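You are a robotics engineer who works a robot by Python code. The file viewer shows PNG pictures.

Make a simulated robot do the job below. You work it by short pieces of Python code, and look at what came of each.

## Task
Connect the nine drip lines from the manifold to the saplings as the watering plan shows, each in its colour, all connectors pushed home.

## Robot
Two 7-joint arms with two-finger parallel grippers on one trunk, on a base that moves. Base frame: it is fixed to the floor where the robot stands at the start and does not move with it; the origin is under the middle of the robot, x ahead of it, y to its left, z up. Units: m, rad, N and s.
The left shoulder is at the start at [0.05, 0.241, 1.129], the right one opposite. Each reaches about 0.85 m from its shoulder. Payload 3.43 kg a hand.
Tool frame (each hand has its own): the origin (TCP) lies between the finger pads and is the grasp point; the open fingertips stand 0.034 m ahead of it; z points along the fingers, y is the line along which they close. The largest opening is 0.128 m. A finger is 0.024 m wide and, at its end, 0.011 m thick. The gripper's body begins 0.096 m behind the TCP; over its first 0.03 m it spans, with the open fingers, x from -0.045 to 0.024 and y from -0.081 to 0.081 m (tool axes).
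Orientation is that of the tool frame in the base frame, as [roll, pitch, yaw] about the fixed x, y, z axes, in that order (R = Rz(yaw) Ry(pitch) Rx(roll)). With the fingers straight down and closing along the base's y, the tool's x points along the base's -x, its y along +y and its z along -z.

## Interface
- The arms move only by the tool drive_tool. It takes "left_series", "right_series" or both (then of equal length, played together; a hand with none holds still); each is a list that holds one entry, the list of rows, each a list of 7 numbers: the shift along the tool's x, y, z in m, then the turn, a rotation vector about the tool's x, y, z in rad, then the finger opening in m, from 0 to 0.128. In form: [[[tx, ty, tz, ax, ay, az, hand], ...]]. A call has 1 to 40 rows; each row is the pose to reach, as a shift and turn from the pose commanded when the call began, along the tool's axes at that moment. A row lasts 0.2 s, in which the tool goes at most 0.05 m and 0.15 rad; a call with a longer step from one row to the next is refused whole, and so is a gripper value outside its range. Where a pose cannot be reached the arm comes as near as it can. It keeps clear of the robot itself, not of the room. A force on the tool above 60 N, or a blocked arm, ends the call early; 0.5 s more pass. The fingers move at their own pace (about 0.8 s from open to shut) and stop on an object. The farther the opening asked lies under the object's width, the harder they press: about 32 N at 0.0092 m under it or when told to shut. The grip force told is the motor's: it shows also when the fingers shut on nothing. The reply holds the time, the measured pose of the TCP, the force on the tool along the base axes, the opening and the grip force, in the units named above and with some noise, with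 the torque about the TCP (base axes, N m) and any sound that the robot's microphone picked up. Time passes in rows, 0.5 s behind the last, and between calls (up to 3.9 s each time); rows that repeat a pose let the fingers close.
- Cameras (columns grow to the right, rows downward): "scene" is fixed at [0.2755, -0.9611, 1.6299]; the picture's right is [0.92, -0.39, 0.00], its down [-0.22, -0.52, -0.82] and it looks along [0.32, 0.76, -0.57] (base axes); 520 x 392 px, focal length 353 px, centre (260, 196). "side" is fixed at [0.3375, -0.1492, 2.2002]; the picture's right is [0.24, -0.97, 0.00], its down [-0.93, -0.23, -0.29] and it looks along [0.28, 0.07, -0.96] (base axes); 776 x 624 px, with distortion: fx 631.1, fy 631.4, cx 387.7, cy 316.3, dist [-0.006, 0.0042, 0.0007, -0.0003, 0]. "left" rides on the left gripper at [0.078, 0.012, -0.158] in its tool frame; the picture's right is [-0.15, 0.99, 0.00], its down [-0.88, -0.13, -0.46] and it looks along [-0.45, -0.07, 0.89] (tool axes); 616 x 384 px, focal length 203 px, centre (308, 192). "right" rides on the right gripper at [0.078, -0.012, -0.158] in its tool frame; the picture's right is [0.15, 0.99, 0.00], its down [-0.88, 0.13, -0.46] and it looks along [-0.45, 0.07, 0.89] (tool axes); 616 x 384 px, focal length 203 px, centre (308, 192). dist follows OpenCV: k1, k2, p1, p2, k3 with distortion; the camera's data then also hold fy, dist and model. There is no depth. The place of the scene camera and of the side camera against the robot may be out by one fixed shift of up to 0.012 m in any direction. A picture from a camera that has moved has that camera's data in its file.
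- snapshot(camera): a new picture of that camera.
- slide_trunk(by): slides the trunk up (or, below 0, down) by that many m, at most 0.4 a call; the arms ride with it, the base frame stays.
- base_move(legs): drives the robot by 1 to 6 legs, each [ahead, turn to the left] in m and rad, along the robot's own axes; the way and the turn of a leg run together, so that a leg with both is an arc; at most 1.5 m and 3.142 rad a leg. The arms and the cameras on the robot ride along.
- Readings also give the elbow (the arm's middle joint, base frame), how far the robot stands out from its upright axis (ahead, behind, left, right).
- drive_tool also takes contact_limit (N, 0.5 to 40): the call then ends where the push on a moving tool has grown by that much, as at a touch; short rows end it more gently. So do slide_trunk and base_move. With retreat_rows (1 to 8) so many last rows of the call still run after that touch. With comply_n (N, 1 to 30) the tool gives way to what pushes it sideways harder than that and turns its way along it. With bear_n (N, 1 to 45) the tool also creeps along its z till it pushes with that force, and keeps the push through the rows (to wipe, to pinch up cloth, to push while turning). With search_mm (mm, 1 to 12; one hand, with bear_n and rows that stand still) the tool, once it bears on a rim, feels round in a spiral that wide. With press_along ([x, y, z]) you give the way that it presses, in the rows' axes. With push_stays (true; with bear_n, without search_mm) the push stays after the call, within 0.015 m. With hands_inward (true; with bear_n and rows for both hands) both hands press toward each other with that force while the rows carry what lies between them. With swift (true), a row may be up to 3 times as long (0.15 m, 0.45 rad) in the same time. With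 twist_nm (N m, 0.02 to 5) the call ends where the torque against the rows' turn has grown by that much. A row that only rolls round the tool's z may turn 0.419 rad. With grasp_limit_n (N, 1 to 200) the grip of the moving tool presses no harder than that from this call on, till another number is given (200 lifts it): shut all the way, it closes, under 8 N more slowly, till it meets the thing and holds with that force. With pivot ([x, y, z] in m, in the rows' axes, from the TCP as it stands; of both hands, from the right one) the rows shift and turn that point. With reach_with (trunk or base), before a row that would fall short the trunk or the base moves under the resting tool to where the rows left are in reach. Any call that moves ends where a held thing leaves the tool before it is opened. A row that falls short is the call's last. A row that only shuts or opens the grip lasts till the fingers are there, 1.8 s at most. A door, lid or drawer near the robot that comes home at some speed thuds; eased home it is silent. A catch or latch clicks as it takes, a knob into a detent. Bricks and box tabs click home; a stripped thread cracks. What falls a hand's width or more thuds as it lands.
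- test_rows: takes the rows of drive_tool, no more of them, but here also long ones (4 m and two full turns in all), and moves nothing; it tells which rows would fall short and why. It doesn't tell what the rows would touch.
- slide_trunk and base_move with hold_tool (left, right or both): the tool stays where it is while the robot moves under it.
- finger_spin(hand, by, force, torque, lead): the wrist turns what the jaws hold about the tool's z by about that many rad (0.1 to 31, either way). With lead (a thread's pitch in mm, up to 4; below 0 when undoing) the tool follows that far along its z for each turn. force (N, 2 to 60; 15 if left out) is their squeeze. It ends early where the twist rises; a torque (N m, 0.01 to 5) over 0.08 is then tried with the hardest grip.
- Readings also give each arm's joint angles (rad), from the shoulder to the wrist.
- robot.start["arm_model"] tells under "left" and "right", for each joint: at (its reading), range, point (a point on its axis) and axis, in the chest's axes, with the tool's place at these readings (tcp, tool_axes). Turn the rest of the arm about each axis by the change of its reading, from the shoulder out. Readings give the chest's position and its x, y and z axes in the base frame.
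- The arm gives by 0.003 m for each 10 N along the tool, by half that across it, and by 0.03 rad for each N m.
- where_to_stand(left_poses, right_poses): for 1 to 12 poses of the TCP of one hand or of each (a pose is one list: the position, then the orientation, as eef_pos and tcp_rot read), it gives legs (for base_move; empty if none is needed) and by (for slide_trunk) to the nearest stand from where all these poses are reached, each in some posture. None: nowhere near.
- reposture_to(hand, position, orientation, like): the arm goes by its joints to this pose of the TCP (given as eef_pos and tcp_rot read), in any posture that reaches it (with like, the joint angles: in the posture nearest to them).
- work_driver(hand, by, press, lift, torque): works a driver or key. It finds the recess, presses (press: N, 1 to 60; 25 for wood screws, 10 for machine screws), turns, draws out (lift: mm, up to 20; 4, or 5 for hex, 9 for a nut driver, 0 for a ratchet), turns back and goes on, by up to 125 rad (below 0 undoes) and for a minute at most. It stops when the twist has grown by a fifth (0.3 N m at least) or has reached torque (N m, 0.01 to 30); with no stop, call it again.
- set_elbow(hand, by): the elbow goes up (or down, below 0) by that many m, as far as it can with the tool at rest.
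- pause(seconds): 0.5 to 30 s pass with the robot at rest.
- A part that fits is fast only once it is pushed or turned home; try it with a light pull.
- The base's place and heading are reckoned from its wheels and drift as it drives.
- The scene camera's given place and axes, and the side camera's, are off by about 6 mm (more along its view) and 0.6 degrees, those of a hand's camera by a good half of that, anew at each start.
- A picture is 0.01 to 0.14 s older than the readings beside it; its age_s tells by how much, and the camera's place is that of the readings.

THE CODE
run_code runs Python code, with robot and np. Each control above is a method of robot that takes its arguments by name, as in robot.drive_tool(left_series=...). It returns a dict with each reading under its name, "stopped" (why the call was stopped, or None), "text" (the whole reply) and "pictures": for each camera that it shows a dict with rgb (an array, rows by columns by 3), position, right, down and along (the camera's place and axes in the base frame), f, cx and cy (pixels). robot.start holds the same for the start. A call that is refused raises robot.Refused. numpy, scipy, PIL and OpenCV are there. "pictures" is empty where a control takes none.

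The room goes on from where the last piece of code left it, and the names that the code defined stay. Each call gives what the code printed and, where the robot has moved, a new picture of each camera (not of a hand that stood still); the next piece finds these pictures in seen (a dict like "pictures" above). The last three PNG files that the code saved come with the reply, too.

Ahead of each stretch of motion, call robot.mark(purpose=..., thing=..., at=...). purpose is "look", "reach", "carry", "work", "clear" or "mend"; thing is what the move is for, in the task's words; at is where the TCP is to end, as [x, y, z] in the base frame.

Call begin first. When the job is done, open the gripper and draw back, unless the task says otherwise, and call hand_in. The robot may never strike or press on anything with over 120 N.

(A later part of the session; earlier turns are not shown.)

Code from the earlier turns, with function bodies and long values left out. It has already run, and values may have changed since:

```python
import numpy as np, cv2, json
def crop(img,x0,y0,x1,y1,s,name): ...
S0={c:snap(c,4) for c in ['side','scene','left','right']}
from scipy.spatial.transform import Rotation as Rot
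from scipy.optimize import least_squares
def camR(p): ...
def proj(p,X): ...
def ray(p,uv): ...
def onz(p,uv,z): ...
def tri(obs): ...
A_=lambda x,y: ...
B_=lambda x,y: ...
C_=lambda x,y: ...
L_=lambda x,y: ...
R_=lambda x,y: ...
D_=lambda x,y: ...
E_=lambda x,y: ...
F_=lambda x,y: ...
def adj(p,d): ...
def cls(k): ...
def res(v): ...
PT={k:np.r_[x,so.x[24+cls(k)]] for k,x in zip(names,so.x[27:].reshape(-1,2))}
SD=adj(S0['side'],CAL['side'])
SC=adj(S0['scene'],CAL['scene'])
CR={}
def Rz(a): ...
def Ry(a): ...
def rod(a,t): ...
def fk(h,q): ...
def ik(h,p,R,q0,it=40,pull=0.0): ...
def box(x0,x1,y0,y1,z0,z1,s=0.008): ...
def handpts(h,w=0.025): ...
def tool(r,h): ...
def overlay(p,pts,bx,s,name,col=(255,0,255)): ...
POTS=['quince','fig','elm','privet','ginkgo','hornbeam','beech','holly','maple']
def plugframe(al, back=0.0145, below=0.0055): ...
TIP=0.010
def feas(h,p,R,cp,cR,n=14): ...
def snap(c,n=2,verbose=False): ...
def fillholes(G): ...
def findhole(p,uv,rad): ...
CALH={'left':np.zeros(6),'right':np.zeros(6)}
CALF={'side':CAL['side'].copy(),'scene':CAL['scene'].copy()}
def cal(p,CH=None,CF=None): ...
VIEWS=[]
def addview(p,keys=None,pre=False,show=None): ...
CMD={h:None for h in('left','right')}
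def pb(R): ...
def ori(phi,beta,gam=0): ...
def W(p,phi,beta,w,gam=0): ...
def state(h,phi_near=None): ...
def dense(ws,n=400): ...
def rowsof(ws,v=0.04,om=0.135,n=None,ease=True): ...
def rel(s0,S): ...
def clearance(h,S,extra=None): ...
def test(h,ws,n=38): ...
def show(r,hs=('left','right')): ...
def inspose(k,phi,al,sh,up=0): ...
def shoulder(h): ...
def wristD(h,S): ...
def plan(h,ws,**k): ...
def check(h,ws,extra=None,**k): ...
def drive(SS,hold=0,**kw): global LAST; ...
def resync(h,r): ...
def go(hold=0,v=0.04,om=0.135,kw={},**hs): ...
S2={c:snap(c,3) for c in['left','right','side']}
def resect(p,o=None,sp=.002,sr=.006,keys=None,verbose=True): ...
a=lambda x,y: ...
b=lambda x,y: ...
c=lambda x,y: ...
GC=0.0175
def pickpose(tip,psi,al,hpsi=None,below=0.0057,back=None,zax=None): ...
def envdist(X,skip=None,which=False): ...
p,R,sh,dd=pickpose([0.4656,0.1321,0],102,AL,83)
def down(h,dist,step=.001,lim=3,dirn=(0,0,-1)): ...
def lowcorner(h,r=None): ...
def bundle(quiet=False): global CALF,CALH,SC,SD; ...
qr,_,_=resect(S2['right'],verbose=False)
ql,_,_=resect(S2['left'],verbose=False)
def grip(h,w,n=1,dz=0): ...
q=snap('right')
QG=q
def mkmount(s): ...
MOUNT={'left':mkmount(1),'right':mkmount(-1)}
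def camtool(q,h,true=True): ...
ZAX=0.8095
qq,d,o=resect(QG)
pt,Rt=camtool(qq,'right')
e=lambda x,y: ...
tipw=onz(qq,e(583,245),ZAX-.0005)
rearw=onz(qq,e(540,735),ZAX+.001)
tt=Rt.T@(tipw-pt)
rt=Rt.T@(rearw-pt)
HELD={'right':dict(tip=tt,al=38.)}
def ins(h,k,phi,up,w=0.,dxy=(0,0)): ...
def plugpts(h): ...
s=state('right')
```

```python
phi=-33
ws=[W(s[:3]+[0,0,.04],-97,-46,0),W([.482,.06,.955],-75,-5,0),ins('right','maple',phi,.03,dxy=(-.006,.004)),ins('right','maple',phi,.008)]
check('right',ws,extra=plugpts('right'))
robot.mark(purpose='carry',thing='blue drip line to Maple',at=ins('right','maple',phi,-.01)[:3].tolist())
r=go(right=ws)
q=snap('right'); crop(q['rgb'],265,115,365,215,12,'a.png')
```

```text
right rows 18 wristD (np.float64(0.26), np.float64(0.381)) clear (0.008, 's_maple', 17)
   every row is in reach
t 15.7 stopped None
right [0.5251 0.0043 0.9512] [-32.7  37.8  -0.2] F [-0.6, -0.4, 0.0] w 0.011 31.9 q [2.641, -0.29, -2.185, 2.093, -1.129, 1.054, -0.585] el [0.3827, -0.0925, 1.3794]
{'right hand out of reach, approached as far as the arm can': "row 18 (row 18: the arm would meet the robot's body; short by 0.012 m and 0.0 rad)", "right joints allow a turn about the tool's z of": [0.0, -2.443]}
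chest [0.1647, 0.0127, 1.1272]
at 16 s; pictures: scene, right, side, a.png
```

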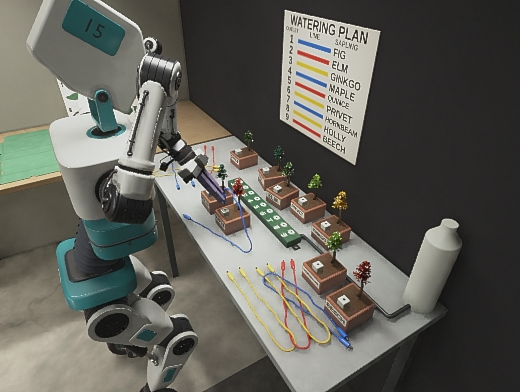

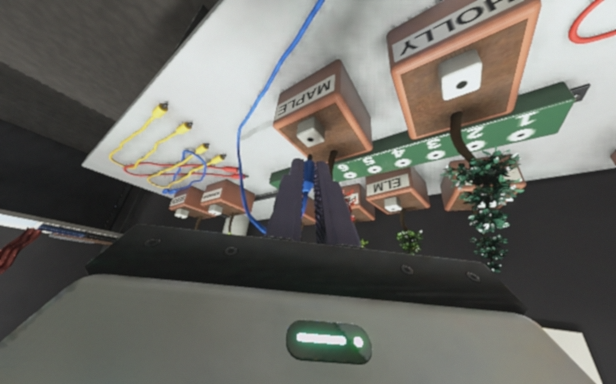

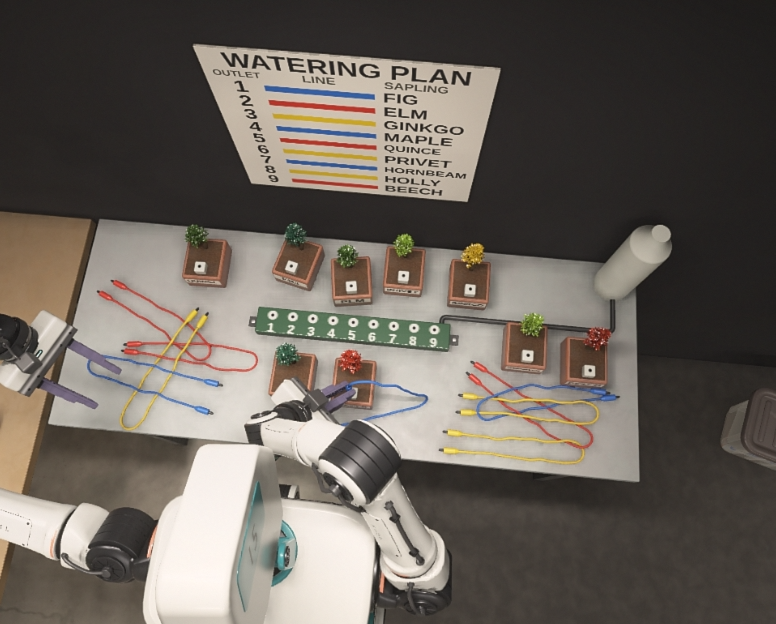

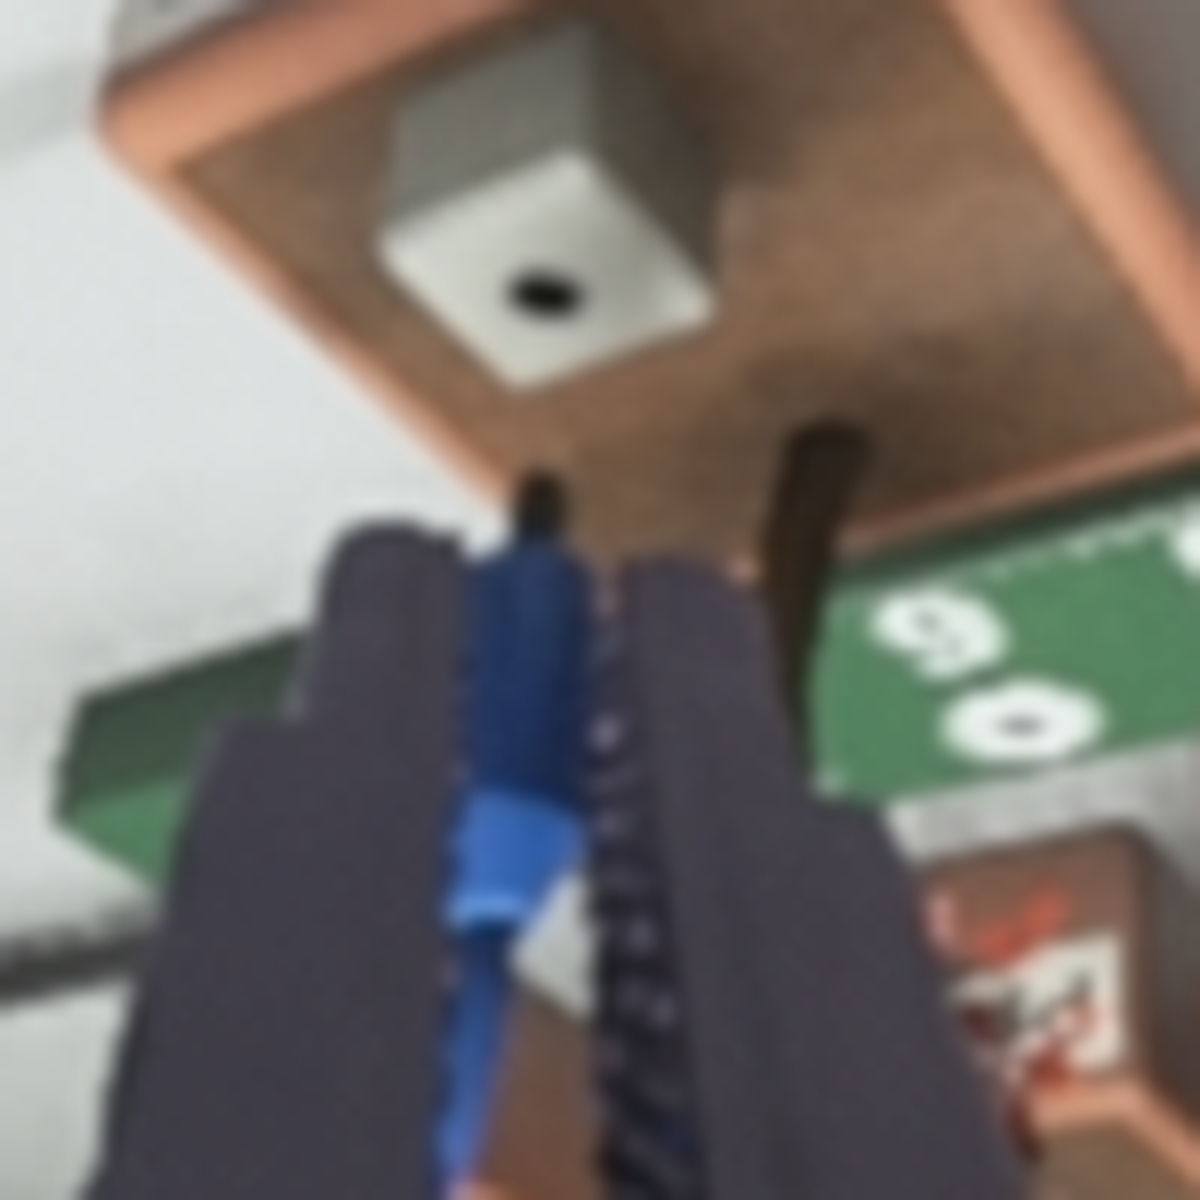

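```python
QH=q
for phi in(-33,-25,-15,-42):
    print(phi,test('right',[ins('right','maple',phi,.012),ins('right','maple',phi,-.014)],n=8))
qq,d,o=resect(QH); pt,Rt=camtool(qq,'right'); print(pt,pb(Rt),pt+Rt@HELD['right']['tip']-PT['maple'])
crop(seen['scene']['rgb'],150,150,290,280,9,'a.png')
```

```text
-33 every row is in reach
-25 every row is in reach
-15 every row is in reach
-42 every row is in reach
right before {'o1': (0.8, -1.7), 'o2': (0.5, -1.5), 'o3': (0.4, -1.5), 'o4': (0.4, -1.4), 'o5': (0.2, -1.2), 'o6': (0.1, -1.2), 'elm': (0.2, -1.0), 'holly': (0.8, -3.3), 'maple': (0.2, -2.2)} 
 d [ 0.0014 -0.0005  0.0016 -0.0011  0.0002  0.0001] rms after 0.05
[0.5263 0.0048 0.9515] (np.float64(-32.68191901954121), np.float64(37.81692022677209), np.float64(-0.3277646362849502)) [-0.0016  0.002   0.0206]
at 16 s; pictures: scene, side, a.png
```

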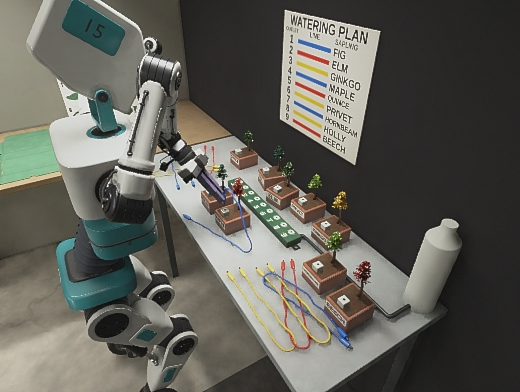

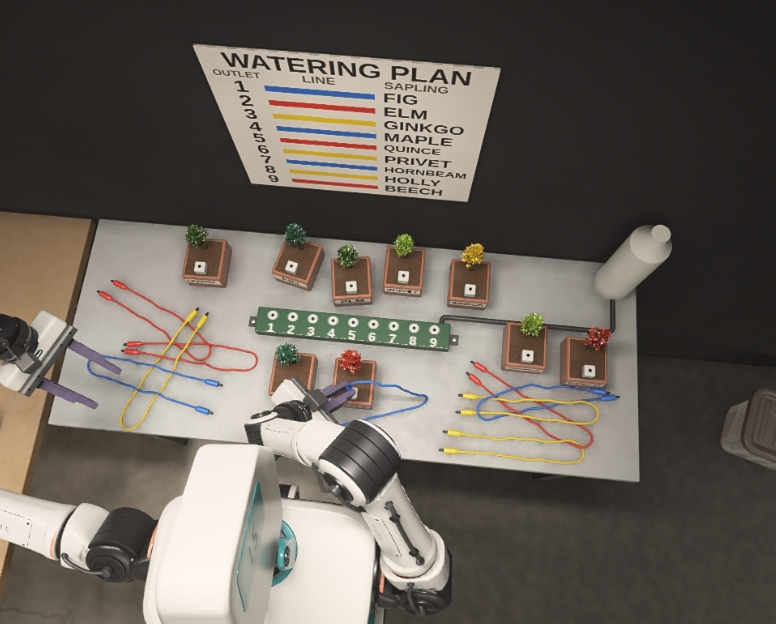

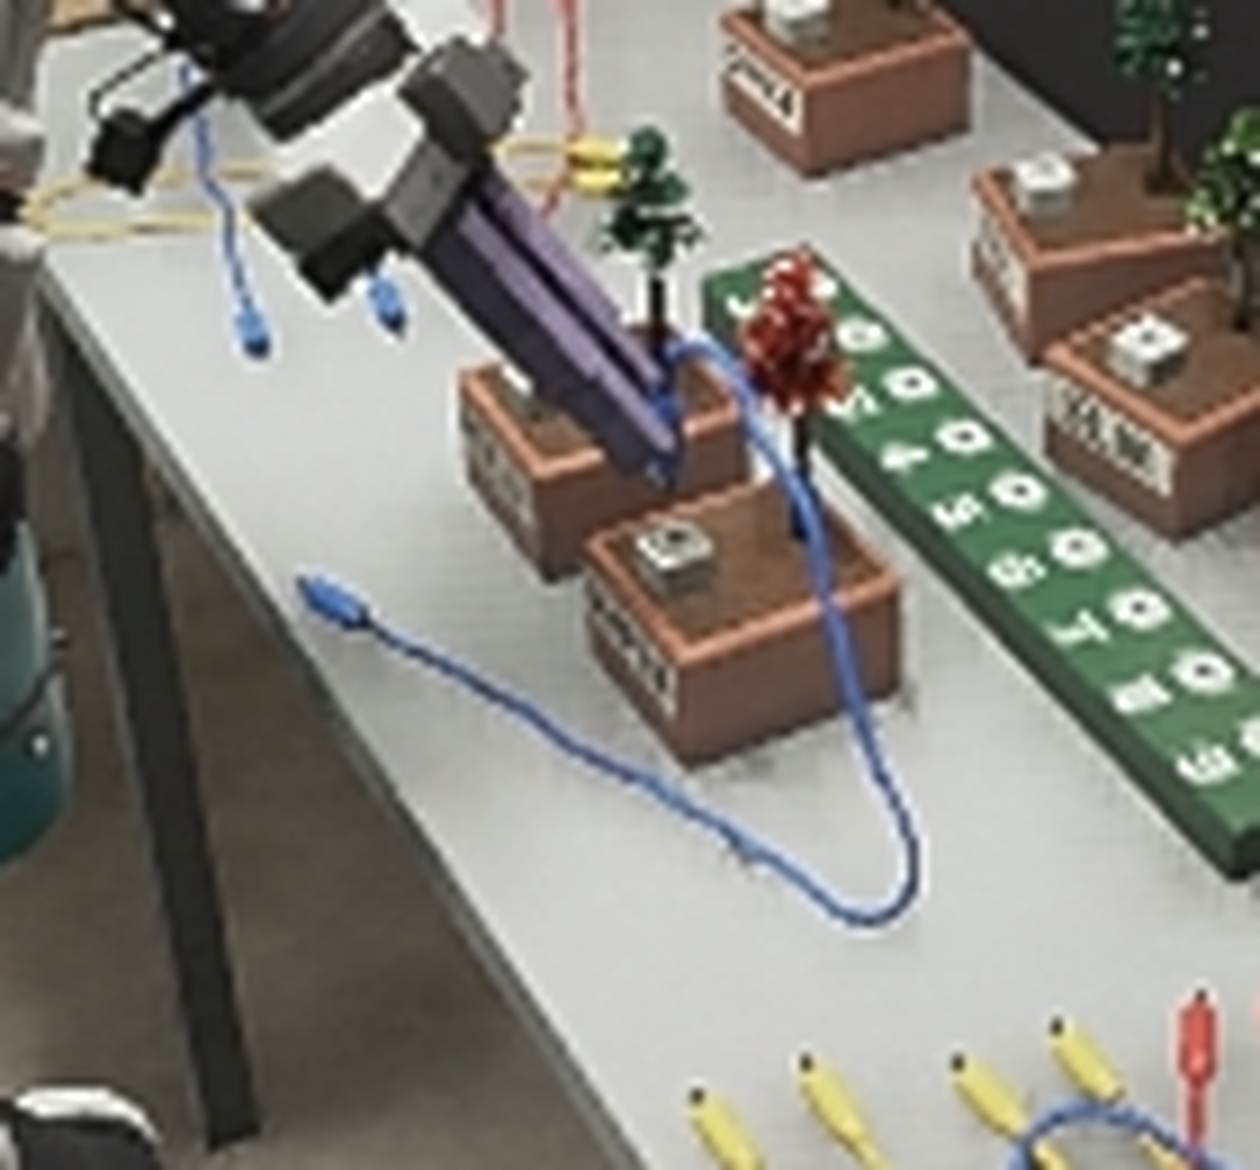

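```python
def tipoff(h,k,q=None,verbose=False):
    q=q or snap(h); qq,d,o=resect(q,verbose=verbose); pt,Rt=camtool(qq,h); off=pt+Rt@HELD[h]['tip']-PT[k]
    print('tip - hole',np.round(off*1000,1),'holes seen',list(o),'lean',np.round(pb(Rt),1)); return off,qq,q
def tipview(h,k,qq,q,name='a.png'):
    pt,Rt=camtool(qq,h); u=proj(qq,pt+Rt@HELD[h]['tip'])[0]; x0,y0=int(u[0])-45,int(u[1])-35
    overlay(dict(qq,rgb=q['rgb']),np.array([pt+Rt@HELD[h]['tip'],PT[k]]),(x0,y0,x0+90,y0+80),11,name,(255,255,0))
off=pt+Rt@HELD['right']['tip']-PT['maple']
s=state('right'); t=s.copy(); t[:3]+=-off+[0,0,.003]
r=go(right=[t],v=.012)
off,qq,q=tipoff('right','maple'); tipview('right','maple',qq,q)
```

```text
t 18.1 stopped None
right [0.5266 0.0015 0.9333] [-32.7  37.8  -0.3] F [-0.5, -1.0, -0.7] w 0.011 32.4 q [2.234, -0.094, -2.028, 2.101, -1.452, 1.447, -0.414] el [0.4868, -0.1374, 1.3086]
{"right joints allow a turn about the tool's z of": [3.491, -2.618]}
chest [0.1649, 0.0127, 1.1281]
tip - hole [-0.4 -1.5  3.6] holes seen ['o1', 'o2', 'o3', 'o4', 'o5', 'o6', 'holly'] lean [-32.7  37.8  -0.4]
at 19 s; pictures: scene, right, side, a.png
```

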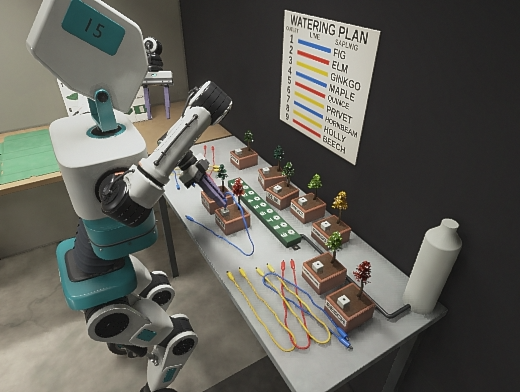

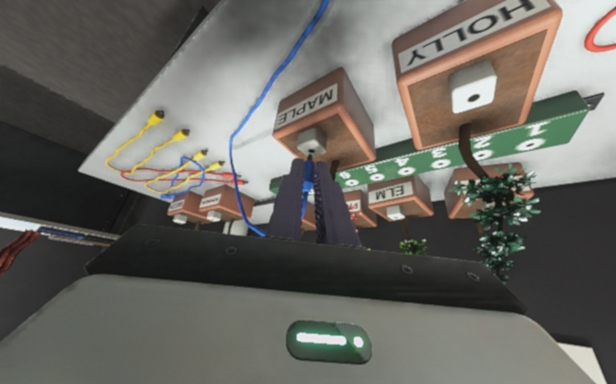

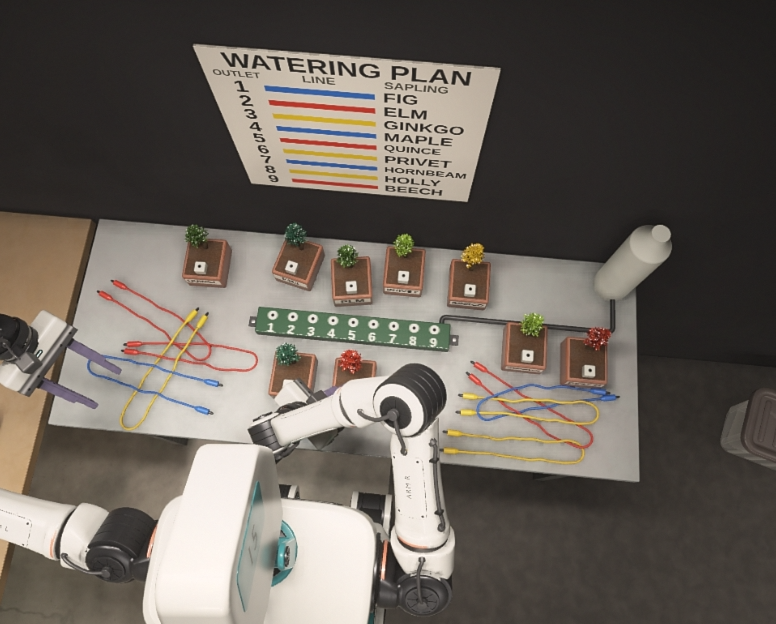

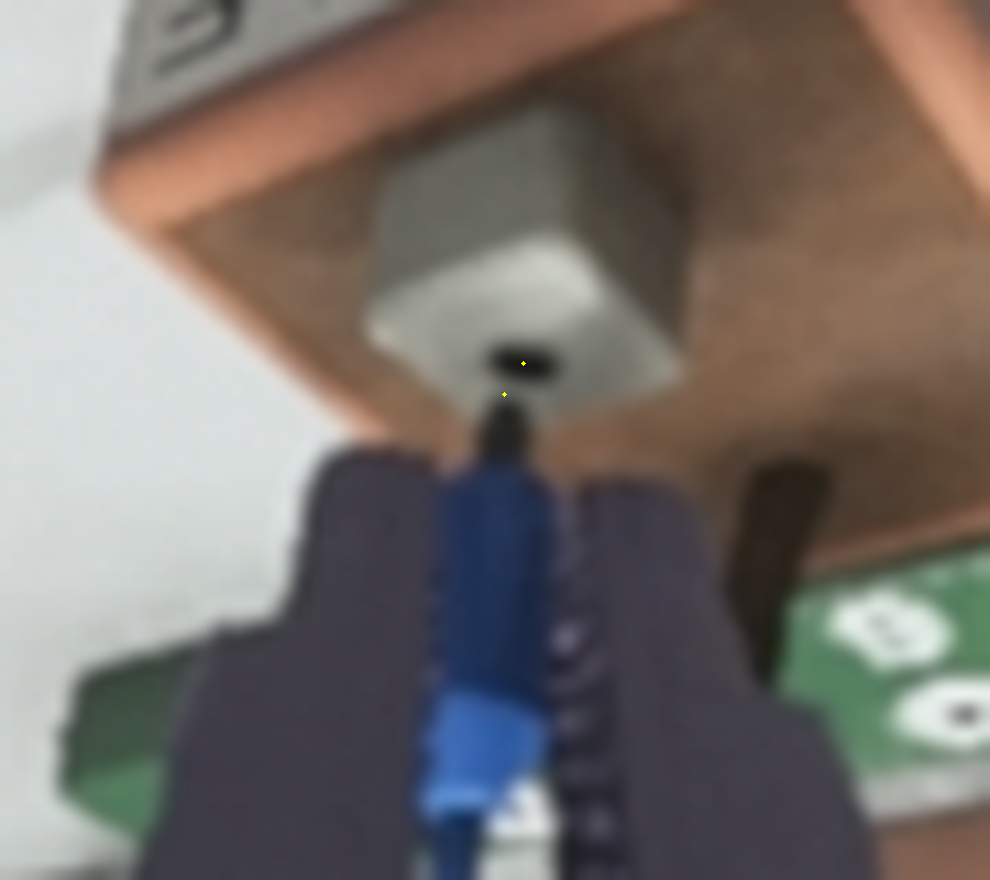

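```python
def push(h,off,depth=.0135,lim=14,step=.002):
    s=state(h); s1=s.copy(); s1[:3]+=[-off[0],-off[1],-max(0,off[2]-.0025)]
    tot=min(off[2],.0025)+depth; n=int(np.ceil(tot/step))
    S=np.array([s1]+[s1+np.r_[0,0,-tot*(i+1)/n,0,0,0,0] for i in range(n)])
    r=drive({h:S},contact_limit=lim); show(r,[h]); return r
robot.mark(purpose='work',thing='blue connector into Maple socket',at=ins('right','maple',-33,-.01)[:3].tolist())
r=push('right',off); print(r['text'][-600:])
off,qq,q=tipoff('right','maple'); tipview('right','maple',qq,q)
```

```text
t 20.8 stopped None
right [0.5263 0.0037 0.9199] [-33.   37.9  -0.3] F [-3.4, -0.4, 6.0] w 0.011 31.7 q [2.204, -0.12, -2.054, 2.094, -1.482, 1.433, -0.382] el [0.4909, -0.1298, 1.3027]
{"right joints allow a turn about the tool's z of": [3.316, -2.618], 'heard': 'snap'}
chest [0.1653, 0.0114, 1.128]
 [-3.137, 0.661, 2.565]
right_contact_force: [-3.4, -0.4, 6.0]
right_ft_torque: [-0.08, 0.02, -0.02]
right_gripper_width: 0.011
right_finger_force: 31.7
right_joint angles: [2.204, -0.12, -2.054, 2.094, -1.482, 1.433, -0.382]
right_elbow: [0.4909, -0.1298, 1.3027]
right joints allow a turn about the tool's z of: [3.316, -2.618]
trunk travel left (down, up): [-0.298, 0.103]
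robot x, y, heading: [0.1663, 0.0111, 0.145]
stands out: [0.404, 0.28, 0.603, 0.297]
chest position: [0.1653, 0.0114, 1.128]
chest axes: [[0.9893, 0.1461, 0.0006], [-0.1461, 0.9893, -0.0001], [-0.0006, 0.0, 1.0]]
heard: snap
tip - hole [ -0.4   0.  -10.6] holes seen ['o1', 'o2', 'o3', 'o4', 'o5', 'o6', 'holly'] lean [-33.   38.   -0.1]
at 21 s; pictures: scene, right, side, a.png
```

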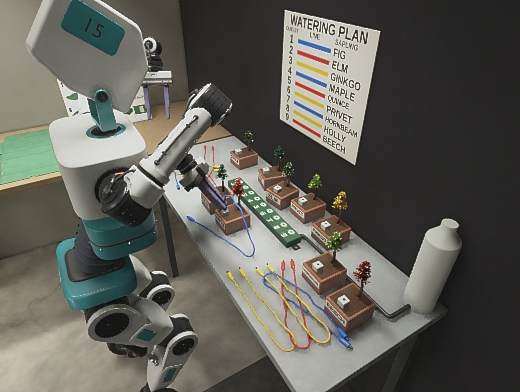

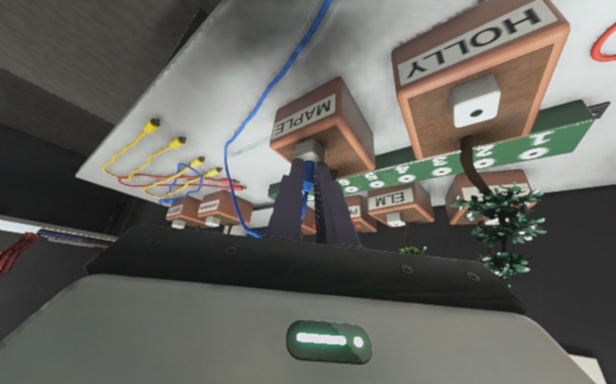

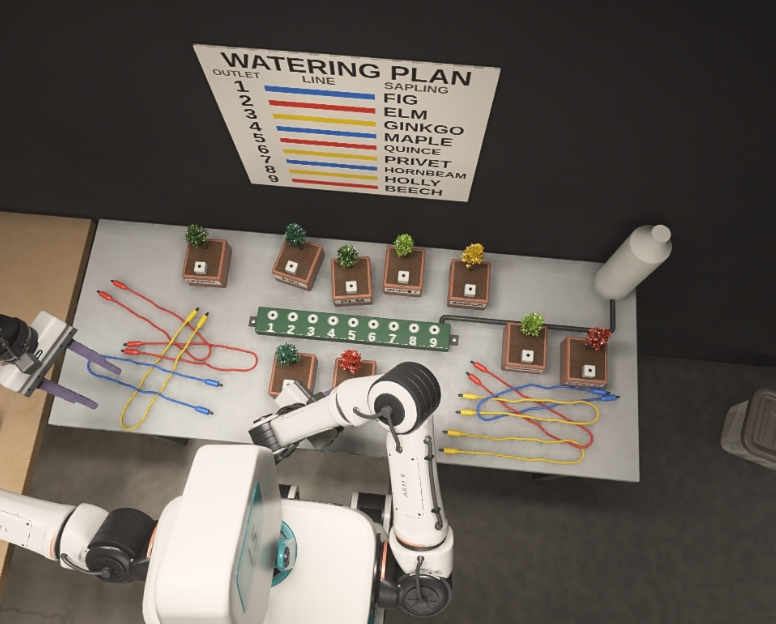

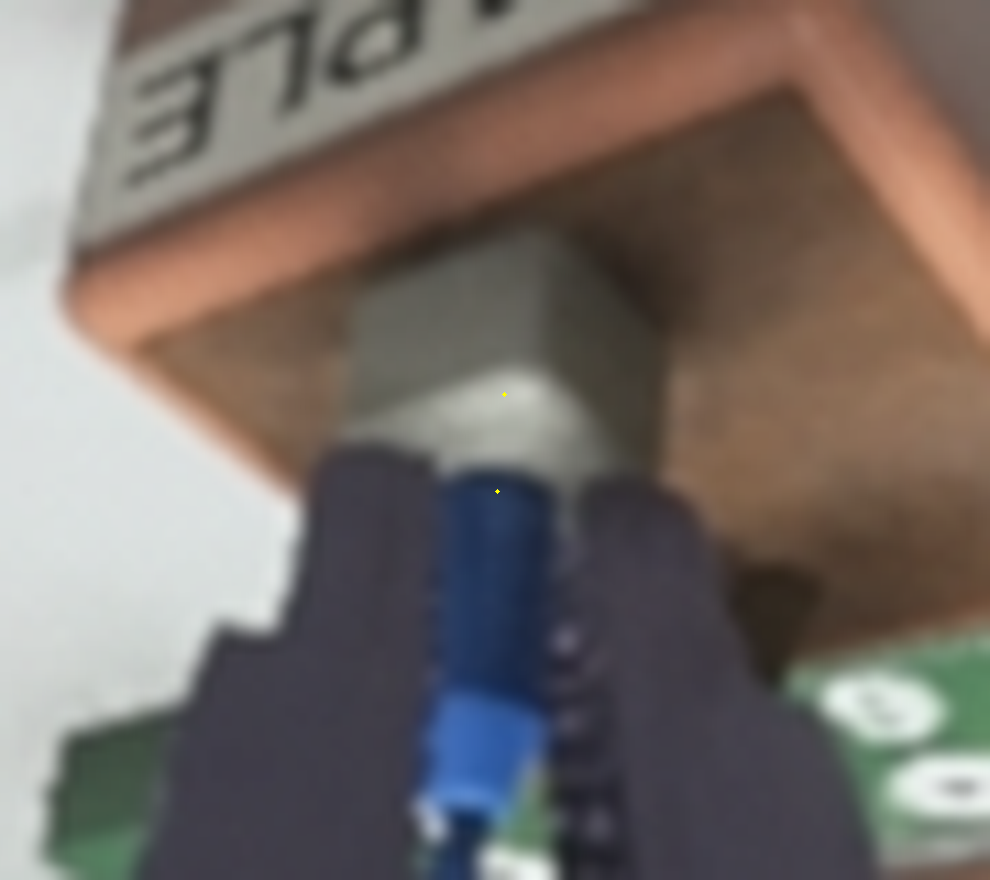

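```python
def pull(h,d=.0042):
    s=state(h); S=np.array([s+np.r_[0,0,d*f,0,0,0,0] for f in(.6,1,1,1)]); r=drive({h:S}); show(r,[h]); return r
r=pull('right')
off,qq,q=tipoff('right','maple')
```

```text
t 21.7 stopped None
right [0.5271 0.0024 0.9201] [-32.9  37.4  -0. ] F [-2.8, 0.2, -4.4] w 0.011 31.8 q [2.206, -0.106, -2.053, 2.098, -1.48, 1.429, -0.394] el [0.4938, -0.1333, 1.3042]
{'left_mean force': [0.18, -0.1, 0.23], 'right_mean force': [-2.15, 0.3, -3.94], "right joints allow a turn about the tool's z of": [3.316, -2.618]}
chest [0.1652, 0.0123, 1.1275]
tip - hole [  0.5  -0.7 -10.1] holes seen ['o1', 'o2', 'o3', 'o4', 'o5', 'o6', 'holly'] lean [-32.9  37.4  -0.2]
at 22 s; pictures: scene, side
```

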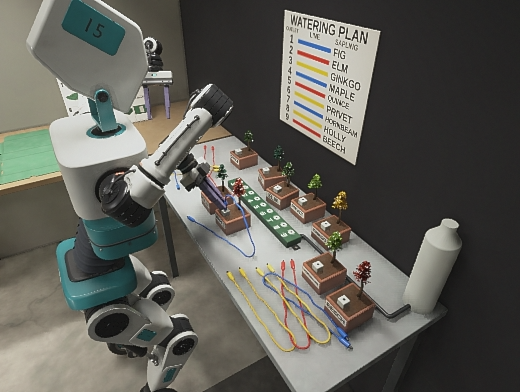

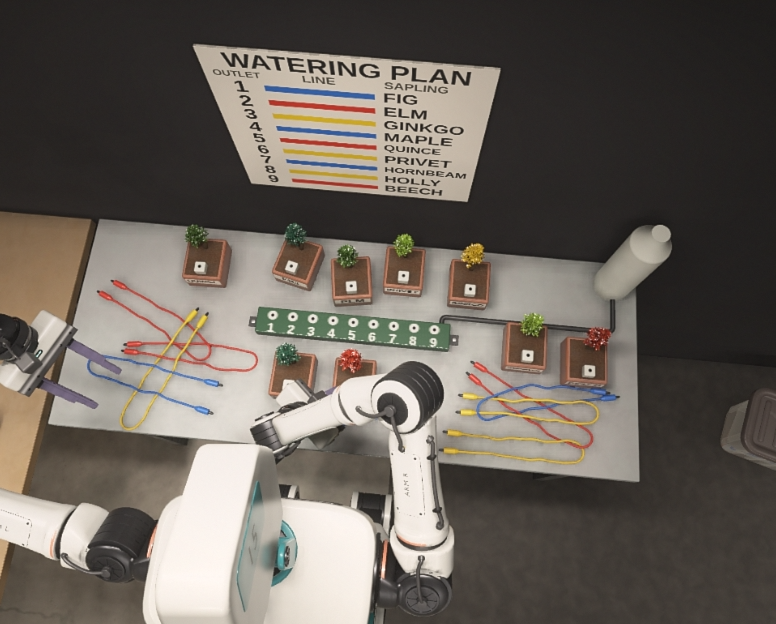

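```python
sc=snap('scene',3); crop(sc['rgb'],170,195,270,275,12,'a.png')
addview(QH); addview(q); bundle()
```

```text
right {'o1': (0.8, -1.7), 'o2': (0.5, -1.5), 'o3': (0.4, -1.5), 'o4': (0.4, -1.4), 'o5': (0.2, -1.2), 'o6': (0.1, -1.2), 'elm': (0.2, -1.0), 'holly': (0.8, -3.3), 'maple': (0.2, -2.2)}
right {'o1': (1.1, -1.4), 'o2': (0.8, -1.2), 'o3': (0.4, -0.9), 'o4': (0.2, -0.7), 'o5': (0.1, -0.6), 'o6': (0.1, -0.6), 'holly': (1.2, -2.9)}
cost 36.6 n 319 change mm {'o1': [0.2, 0.3, -1.4], 'o9': [0.4, 0.3, -1.4], 'maple': [0.3, 0.2, -1.4], 'ginkgo': [0.4, 0.3, -1.4], 'quince': [0.1, 0.3, -1.4], 'beech': [0.5, 0.2, -1.4]}
{'side': array([ 0.0004,  0.0072,  0.0004,  0.0019, -0.0004,  0.0028]), 'scene': array([-0.0004,  0.0024, -0.0113, -0.0073, -0.01  ,  0.0065])} {'left': array([ 0.0015,  0.0009,  0.0002, -0.0037,  0.0018,  0.0022]), 'right': array([-0.0014,  0.0027,  0.0057, -0.0014,  0.0022,  0.0015])} [0.0015 0.001  0.0014] 
man [0.7083 0.0327 0.1481 0.046  0.8304 0.8805] sd [0.0008 0.0005 0.0012 0.0001 0.0007 0.0007] 
sd mount [0.0008 0.001  0.0011 0.0013 0.0011 0.0013 0.0006 0.0004 0.0008 0.0007 0.0008 0.0009] 
 [[-0.1798 -0.5499  0.1246 -0.2822 -0.1588  0.1017]
 [-0.0133 -0.2011 -0.5625 -0.3735  0.3222  0.1082]
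 [-0.1041  0.1494  0.0951  0.1623 -0.056   0.159 ]
 [ 0.2111 -0.0817  0.3628 -0.3781 -0.7171  0.0621]
 [-0.347   0.4221 -0.3807  0.0698  0.0747 -0.4089]
 [ 0.182  -0.5241  0.5415 -0.2481 -0.4813 -0.4254]
 [-0.8342  0.005  -0.1587 -0.7775  1.1539 -0.4458]
 [ 0.1188  0.4183  0.0672  0.8147 -0.6839  0.0819]
 [ 0.1859  0.0773  0.5193 -0.6732 -0.1108  0.4497]
 [ 0.7529  0.1669 -0.5263  1.0797  0.4806 -0.2326]]
at 22 s; pictures: a.png
```

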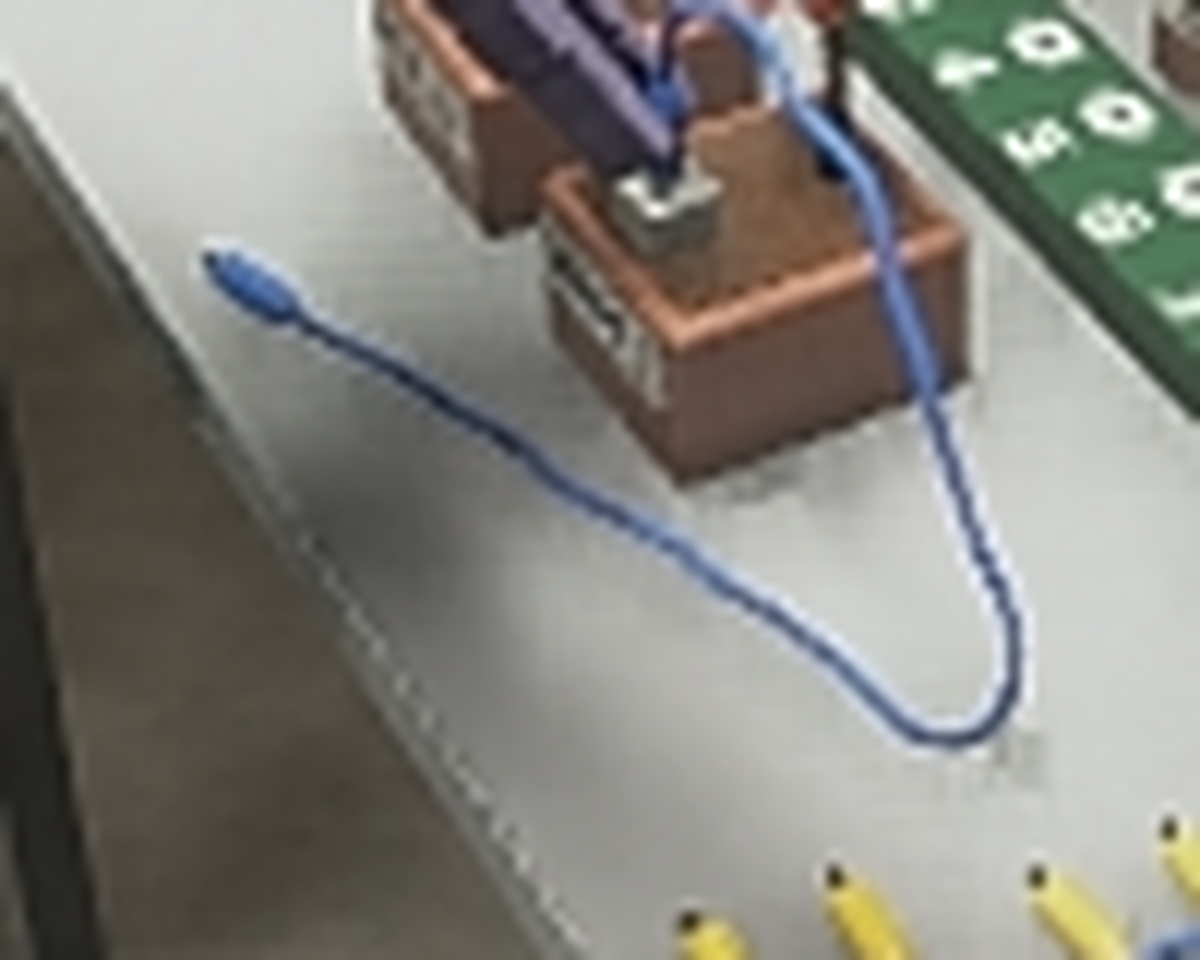

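```python
ZAX=0.8081; ZC1=0.8005
for k in CR: CR[k]=CR[k]+[.002,.0013,-.001]
def pickpose(tip,psi,al,hpsi=None,clr=0.0005,gap=0.0035):
    # the plug axis ends 7.6 mm over the nominal finger corner; the upper corner stays 'gap' behind the shoulder
    hpsi=psi if hpsi is None else hpsi
    back=0.024*np.sin(np.radians(al))+gap
    sh,dd=plugframe(al,back,ZAX-ZC1-clr); R=ori(hpsi+180,-(90-al))
    g=np.array(tip,float)-(TIP+GC)*np.array([np.cos(np.radians(psi)),np.sin(np.radians(psi)),0]); g[2]=ZAX
    return g-R@(sh-dd*GC),R,sh,dd
def plugfrom(cam,ut,ur,z=None):
    z=z or ZAX; A=onz(cam,ut,z-.0005);B=onz(cam,ur,z+.001); d=A-B; psi=np.degrees(np.arctan2(d[1],d[0])); print('plug',A,round(psi,1),'len',round(np.linalg.norm(d),4)); return A,psi
A,psi=plugfrom(SC,(170+203/12,195+256/12),(170+303/12,195+318/12))
for al in(22,26,30):
  for hp in(psi,psi-10,psi-20):
    p,R,sh,dd=pickpose(A,psi,al,hp); w=W(p,hp-180,al-90,.028); print(al,round(hp),p,clearance('right',[w]),wristD('right',[w]))
for al in(22,26,30):
    sh,dd=plugframe(al,0.024*np.sin(np.radians(al))+.0035,.007); HELD['x']=dict(tip=sh+dd*TIP,al=al)
    print(al,[(ph,clearance('right',[ins('x','o4',ph,-.01)])[0]) for ph in(-90,-75,-30,-15,-5,5,30,45,75,90,98,105,115)])
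```

```text
plug [0.4282 0.0965 0.8076] 115.9 len 0.0479
22 116 [0.4498 0.0519 0.8249] (-0.0254, 'p_maple', 0) (np.float64(0.373), np.float64(0.373))
22 106 [0.4462 0.0506 0.8249] (-0.0125, 'p_maple', 0) (np.float64(0.339), np.float64(0.339))
22 96 [0.4425 0.0498 0.8249] (0.0086, 'p_maple', 0) (np.float64(0.308), np.float64(0.308))
26 116 [0.4497 0.0521 0.8267] (-0.0168, 'p_maple', 0) (np.float64(0.362), np.float64(0.362))
26 106 [0.4462 0.0508 0.8267] (-0.0121, 'p_maple', 0) (np.float64(0.329), np.float64(0.329))
26 96 [0.4425 0.05   0.8267] (0.0088, 'p_maple', 0) (np.float64(0.297), np.float64(0.297))
30 116 [0.4496 0.0525 0.8284] (-0.0084, 'p_maple', 0) (np.float64(0.352), np.float64(0.352))
30 106 [0.4461 0.0511 0.8284] (-0.0084, 'p_maple', 0) (np.float64(0.319), np.float64(0.319))
30 96 [0.4424 0.0504 0.8284] (0.0088, 'p_maple', 0) (np.float64(0.288), np.float64(0.288))
22 [(-90, 0.0172), (-75, 0.0121), (-30, -0.0019), (-15, 0.0031), (-5, -0.0018), (5, -0.001), (30, -0.014), (45, -0.0065), (75, -0.0036), (90, 0.0128), (98, 0.0194), (105, 0.0168), (115, 0.0118)]
26 [(-90, 0.0177), (-75, 0.012), (-30, -0.0058), (-15, -0.0001), (-5, -0.0049), (5, -0.0116), (30, -0.0114), (45, -0.0046), (75, -0.0097), (90, 0.0129), (98, 0.0197), (105, 0.0168), (115, 0.0116)]
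30 [(-90, 0.0184), (-75, 0.012), (-30, -0.0039), (-15, 0.0012), (-5, -0.0048), (5, -0.0215), (30, -0.0104), (45, -0.0109), (75, -0.0108), (90, 0.0128), (98, 0.0199), (105, 0.0167), (115, 0.0114)]
at 22 s; pictures: none, as the robot has not moved
```

```python
PLUGGED=['maple']
_env0=envdist
def envdist(X,skip=None,which=False):
    d,k=_env0(X,which=True)
    for n in PLUGGED:
        s=PT[n]; e=(np.hypot(np.linalg.norm(X[:,:2]-s[:2],axis=1),np.maximum(X[:,2]-s[2]-.04,0))-.006).min()
        if e<d and n!=SKIP: d,k=e,'plug_'+n
    return (d,k) if which else d
SKIP=None
def orz(az,el,roll):
    # fingers point to azimuth az, el below the horizon; roll 0 = camera on top, +-180 = underneath
    return ori(az+180,el-90)@Rot.from_euler('z',roll,degrees=True).as_matrix()
def WZ(p,az,el,roll,w,near):
    a=np.array(pb(orz(az,el,roll))); a[0]+=360*np.round((near-a[0])/360); return np.r_[p,a,w]
def chain(h,items,start=None):
    out=[]; prev=(state(h) if start is None else start)[3]
    for it in items:
        if isinstance(it,tuple): w=WZ(*it,prev)
        else: w=np.array(it,float); w[3]+=360*np.round((prev-w[3])/360)
        out.append(w); prev=w[3]
    return out
def back(h,d,w=None,up=0):
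    s=state(h); s[:3]+=-ori(*s[3:6])[:,2]*d+[0,0,up]
    if w is not None: s[6]=w
    return s
AL=25; HP=96
p,R,sh,dd=pickpose(A,psi,AL,HP); HELD['x']=dict(tip=sh+dd*TIP,al=AL)
SKIP='maple'
w1=chain('right',[back('right',.04,.03,.005),W([.475,.055,.965],-58,0,.03),W([.447,.07,.90],-82,-48,.03),W(p+[0,0,.025],HP-180,AL-90,.03)])
check('right',w1)
print([np.round(orz(96,45,r_)[:,0],2) for r_ in(0,90,180)])
w2=chain('right',[W(p,HP-180,AL-90,0),([.45,.065,.90],96,33,0,0),([.50,.08,1.03],96,48,45,0),([.61,.075,1.07],96,58,110,0),([.695,.065,1.0],98,65,170,0),ins('x','o4',98,.05),ins('x','o4',98,-.012)],w1[-1])
print(np.array(w2)); SKIP=None
S=rowsof(w2); print(len(S),wristD('right',S),clearance('right',S)); print(test('right',w1+w2))
```

```text
right rows 19 wristD (np.float64(0.259), np.float64(0.372)) clear (0.0109, 'p_maple', 18)
   every row is in reach
[array([-0.07,  0.7 ,  0.71]), array([0.99, 0.1 , 0.  ]), array([ 0.07, -0.7 , -0.71])]
[[   0.4425    0.05      0.8262  -84.      -65.        0.        0.    ]
 [   0.45      0.065     0.9     -84.      -57.        0.        0.    ]
 [   0.5       0.08      1.03   -137.3823  -28.2388  -32.4842    0.    ]
 [   0.61      0.075     1.07   -191.1536   10.4422  -30.4208    0.    ]
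 [   0.695     0.065     1.     -250.9903   24.5948   -4.6293    0.    ]
 [   0.704     0.0603    0.9298 -262.       25.        0.        0.    ]
 [   0.704     0.0603    0.8678 -262.       25.        0.        0.    ]]
31 (np.float64(0.255), np.float64(0.504)) (0.0072, 'p_maple', 0)
right hand would fall short: row 30, 31, 32, 33, 34, 35, 36, 37, 38 (row 30: joint 7 at its end (1 is at the shoulder); short by 0.002 m and 0.995 rad; another posture of the arm reaches the last pose; with reach_with the robot looks for a place from which the rows are in reach)
at 22 s; pictures: scene, side
```

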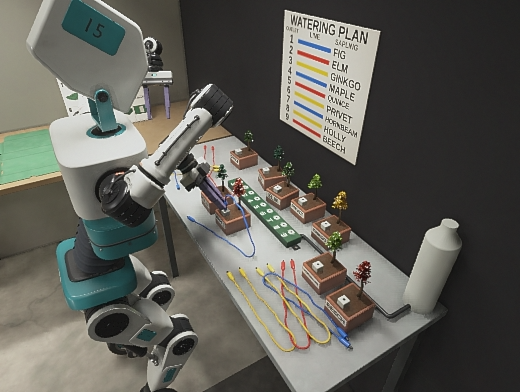

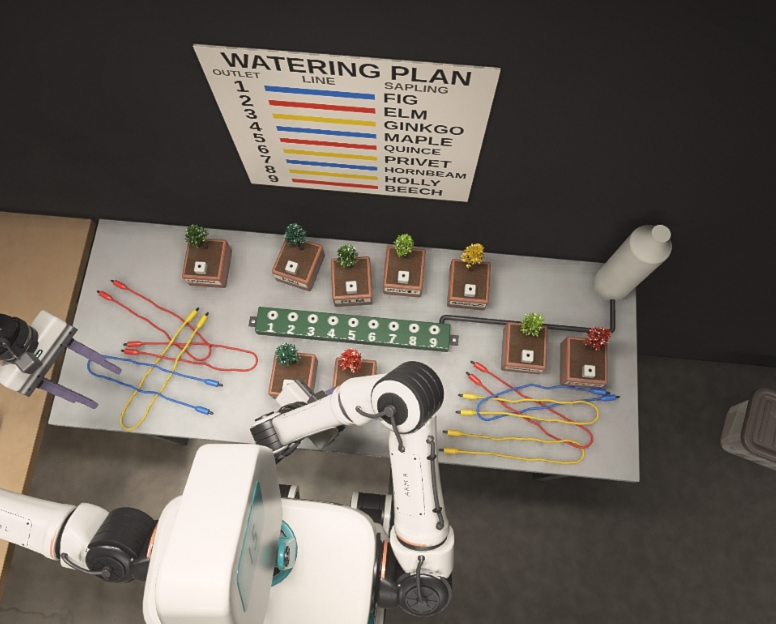

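```python
robot.mark(purpose='clear',thing='blue connector in Maple socket',at=w1[0][:3].tolist())
r=grip('right',.03)
robot.mark(purpose='reach',thing='other end of the blue Maple line',at=p.tolist())
r=go(right=w1)
q=snap('right'); qq,_,_=resect(q); crop(q['rgb'],250,125,400,245,9,'a.png')
```

```text
t 22.9 stopped None
right [0.5274 0.0023 0.9203] [-33.1  37.5  -0. ] F [-0.8, -0.5, -0.6] w 0.0301 0.0 q [2.206, -0.11, -2.054, 2.096, -1.482, 1.431, -0.391] el [0.493, -0.1296, 1.302]
{'left_mean force': [-0.02, 0.07, -0.39], 'right_mean force': [-0.76, 0.27, -1.59], "right joints allow a turn about the tool's z of": [3.316, -2.618]}
chest [0.1651, 0.0123, 1.1276]
t 27.0 stopped None
right [0.4426 0.051  0.8513] [-83.7 -65.3   0.5] F [-0.5, -0.7, 0.5] w 0.0301 0.1 q [1.431, 0.944, -2.175, 2.307, -2.182, -0.012, 0.019] el [0.4753, -0.4283, 1.0893]
{"right joints allow a turn about the tool's z of": [6.283, -3.665]}
chest [0.1651, 0.0123, 1.128]
right before {'o1': (-0.8, -0.8), 'o2': (-1.0, -0.8), 'o3': (-1.2, -0.8), 'o4': (-1.5, -0.9), 'holly': (-1.3, -0.7)} 
 d [ 0.0011 -0.      0.0001 -0.0022 -0.0001 -0.001 ] rms after 0.02
at 27 s; pictures: scene, right, side, a.png
```

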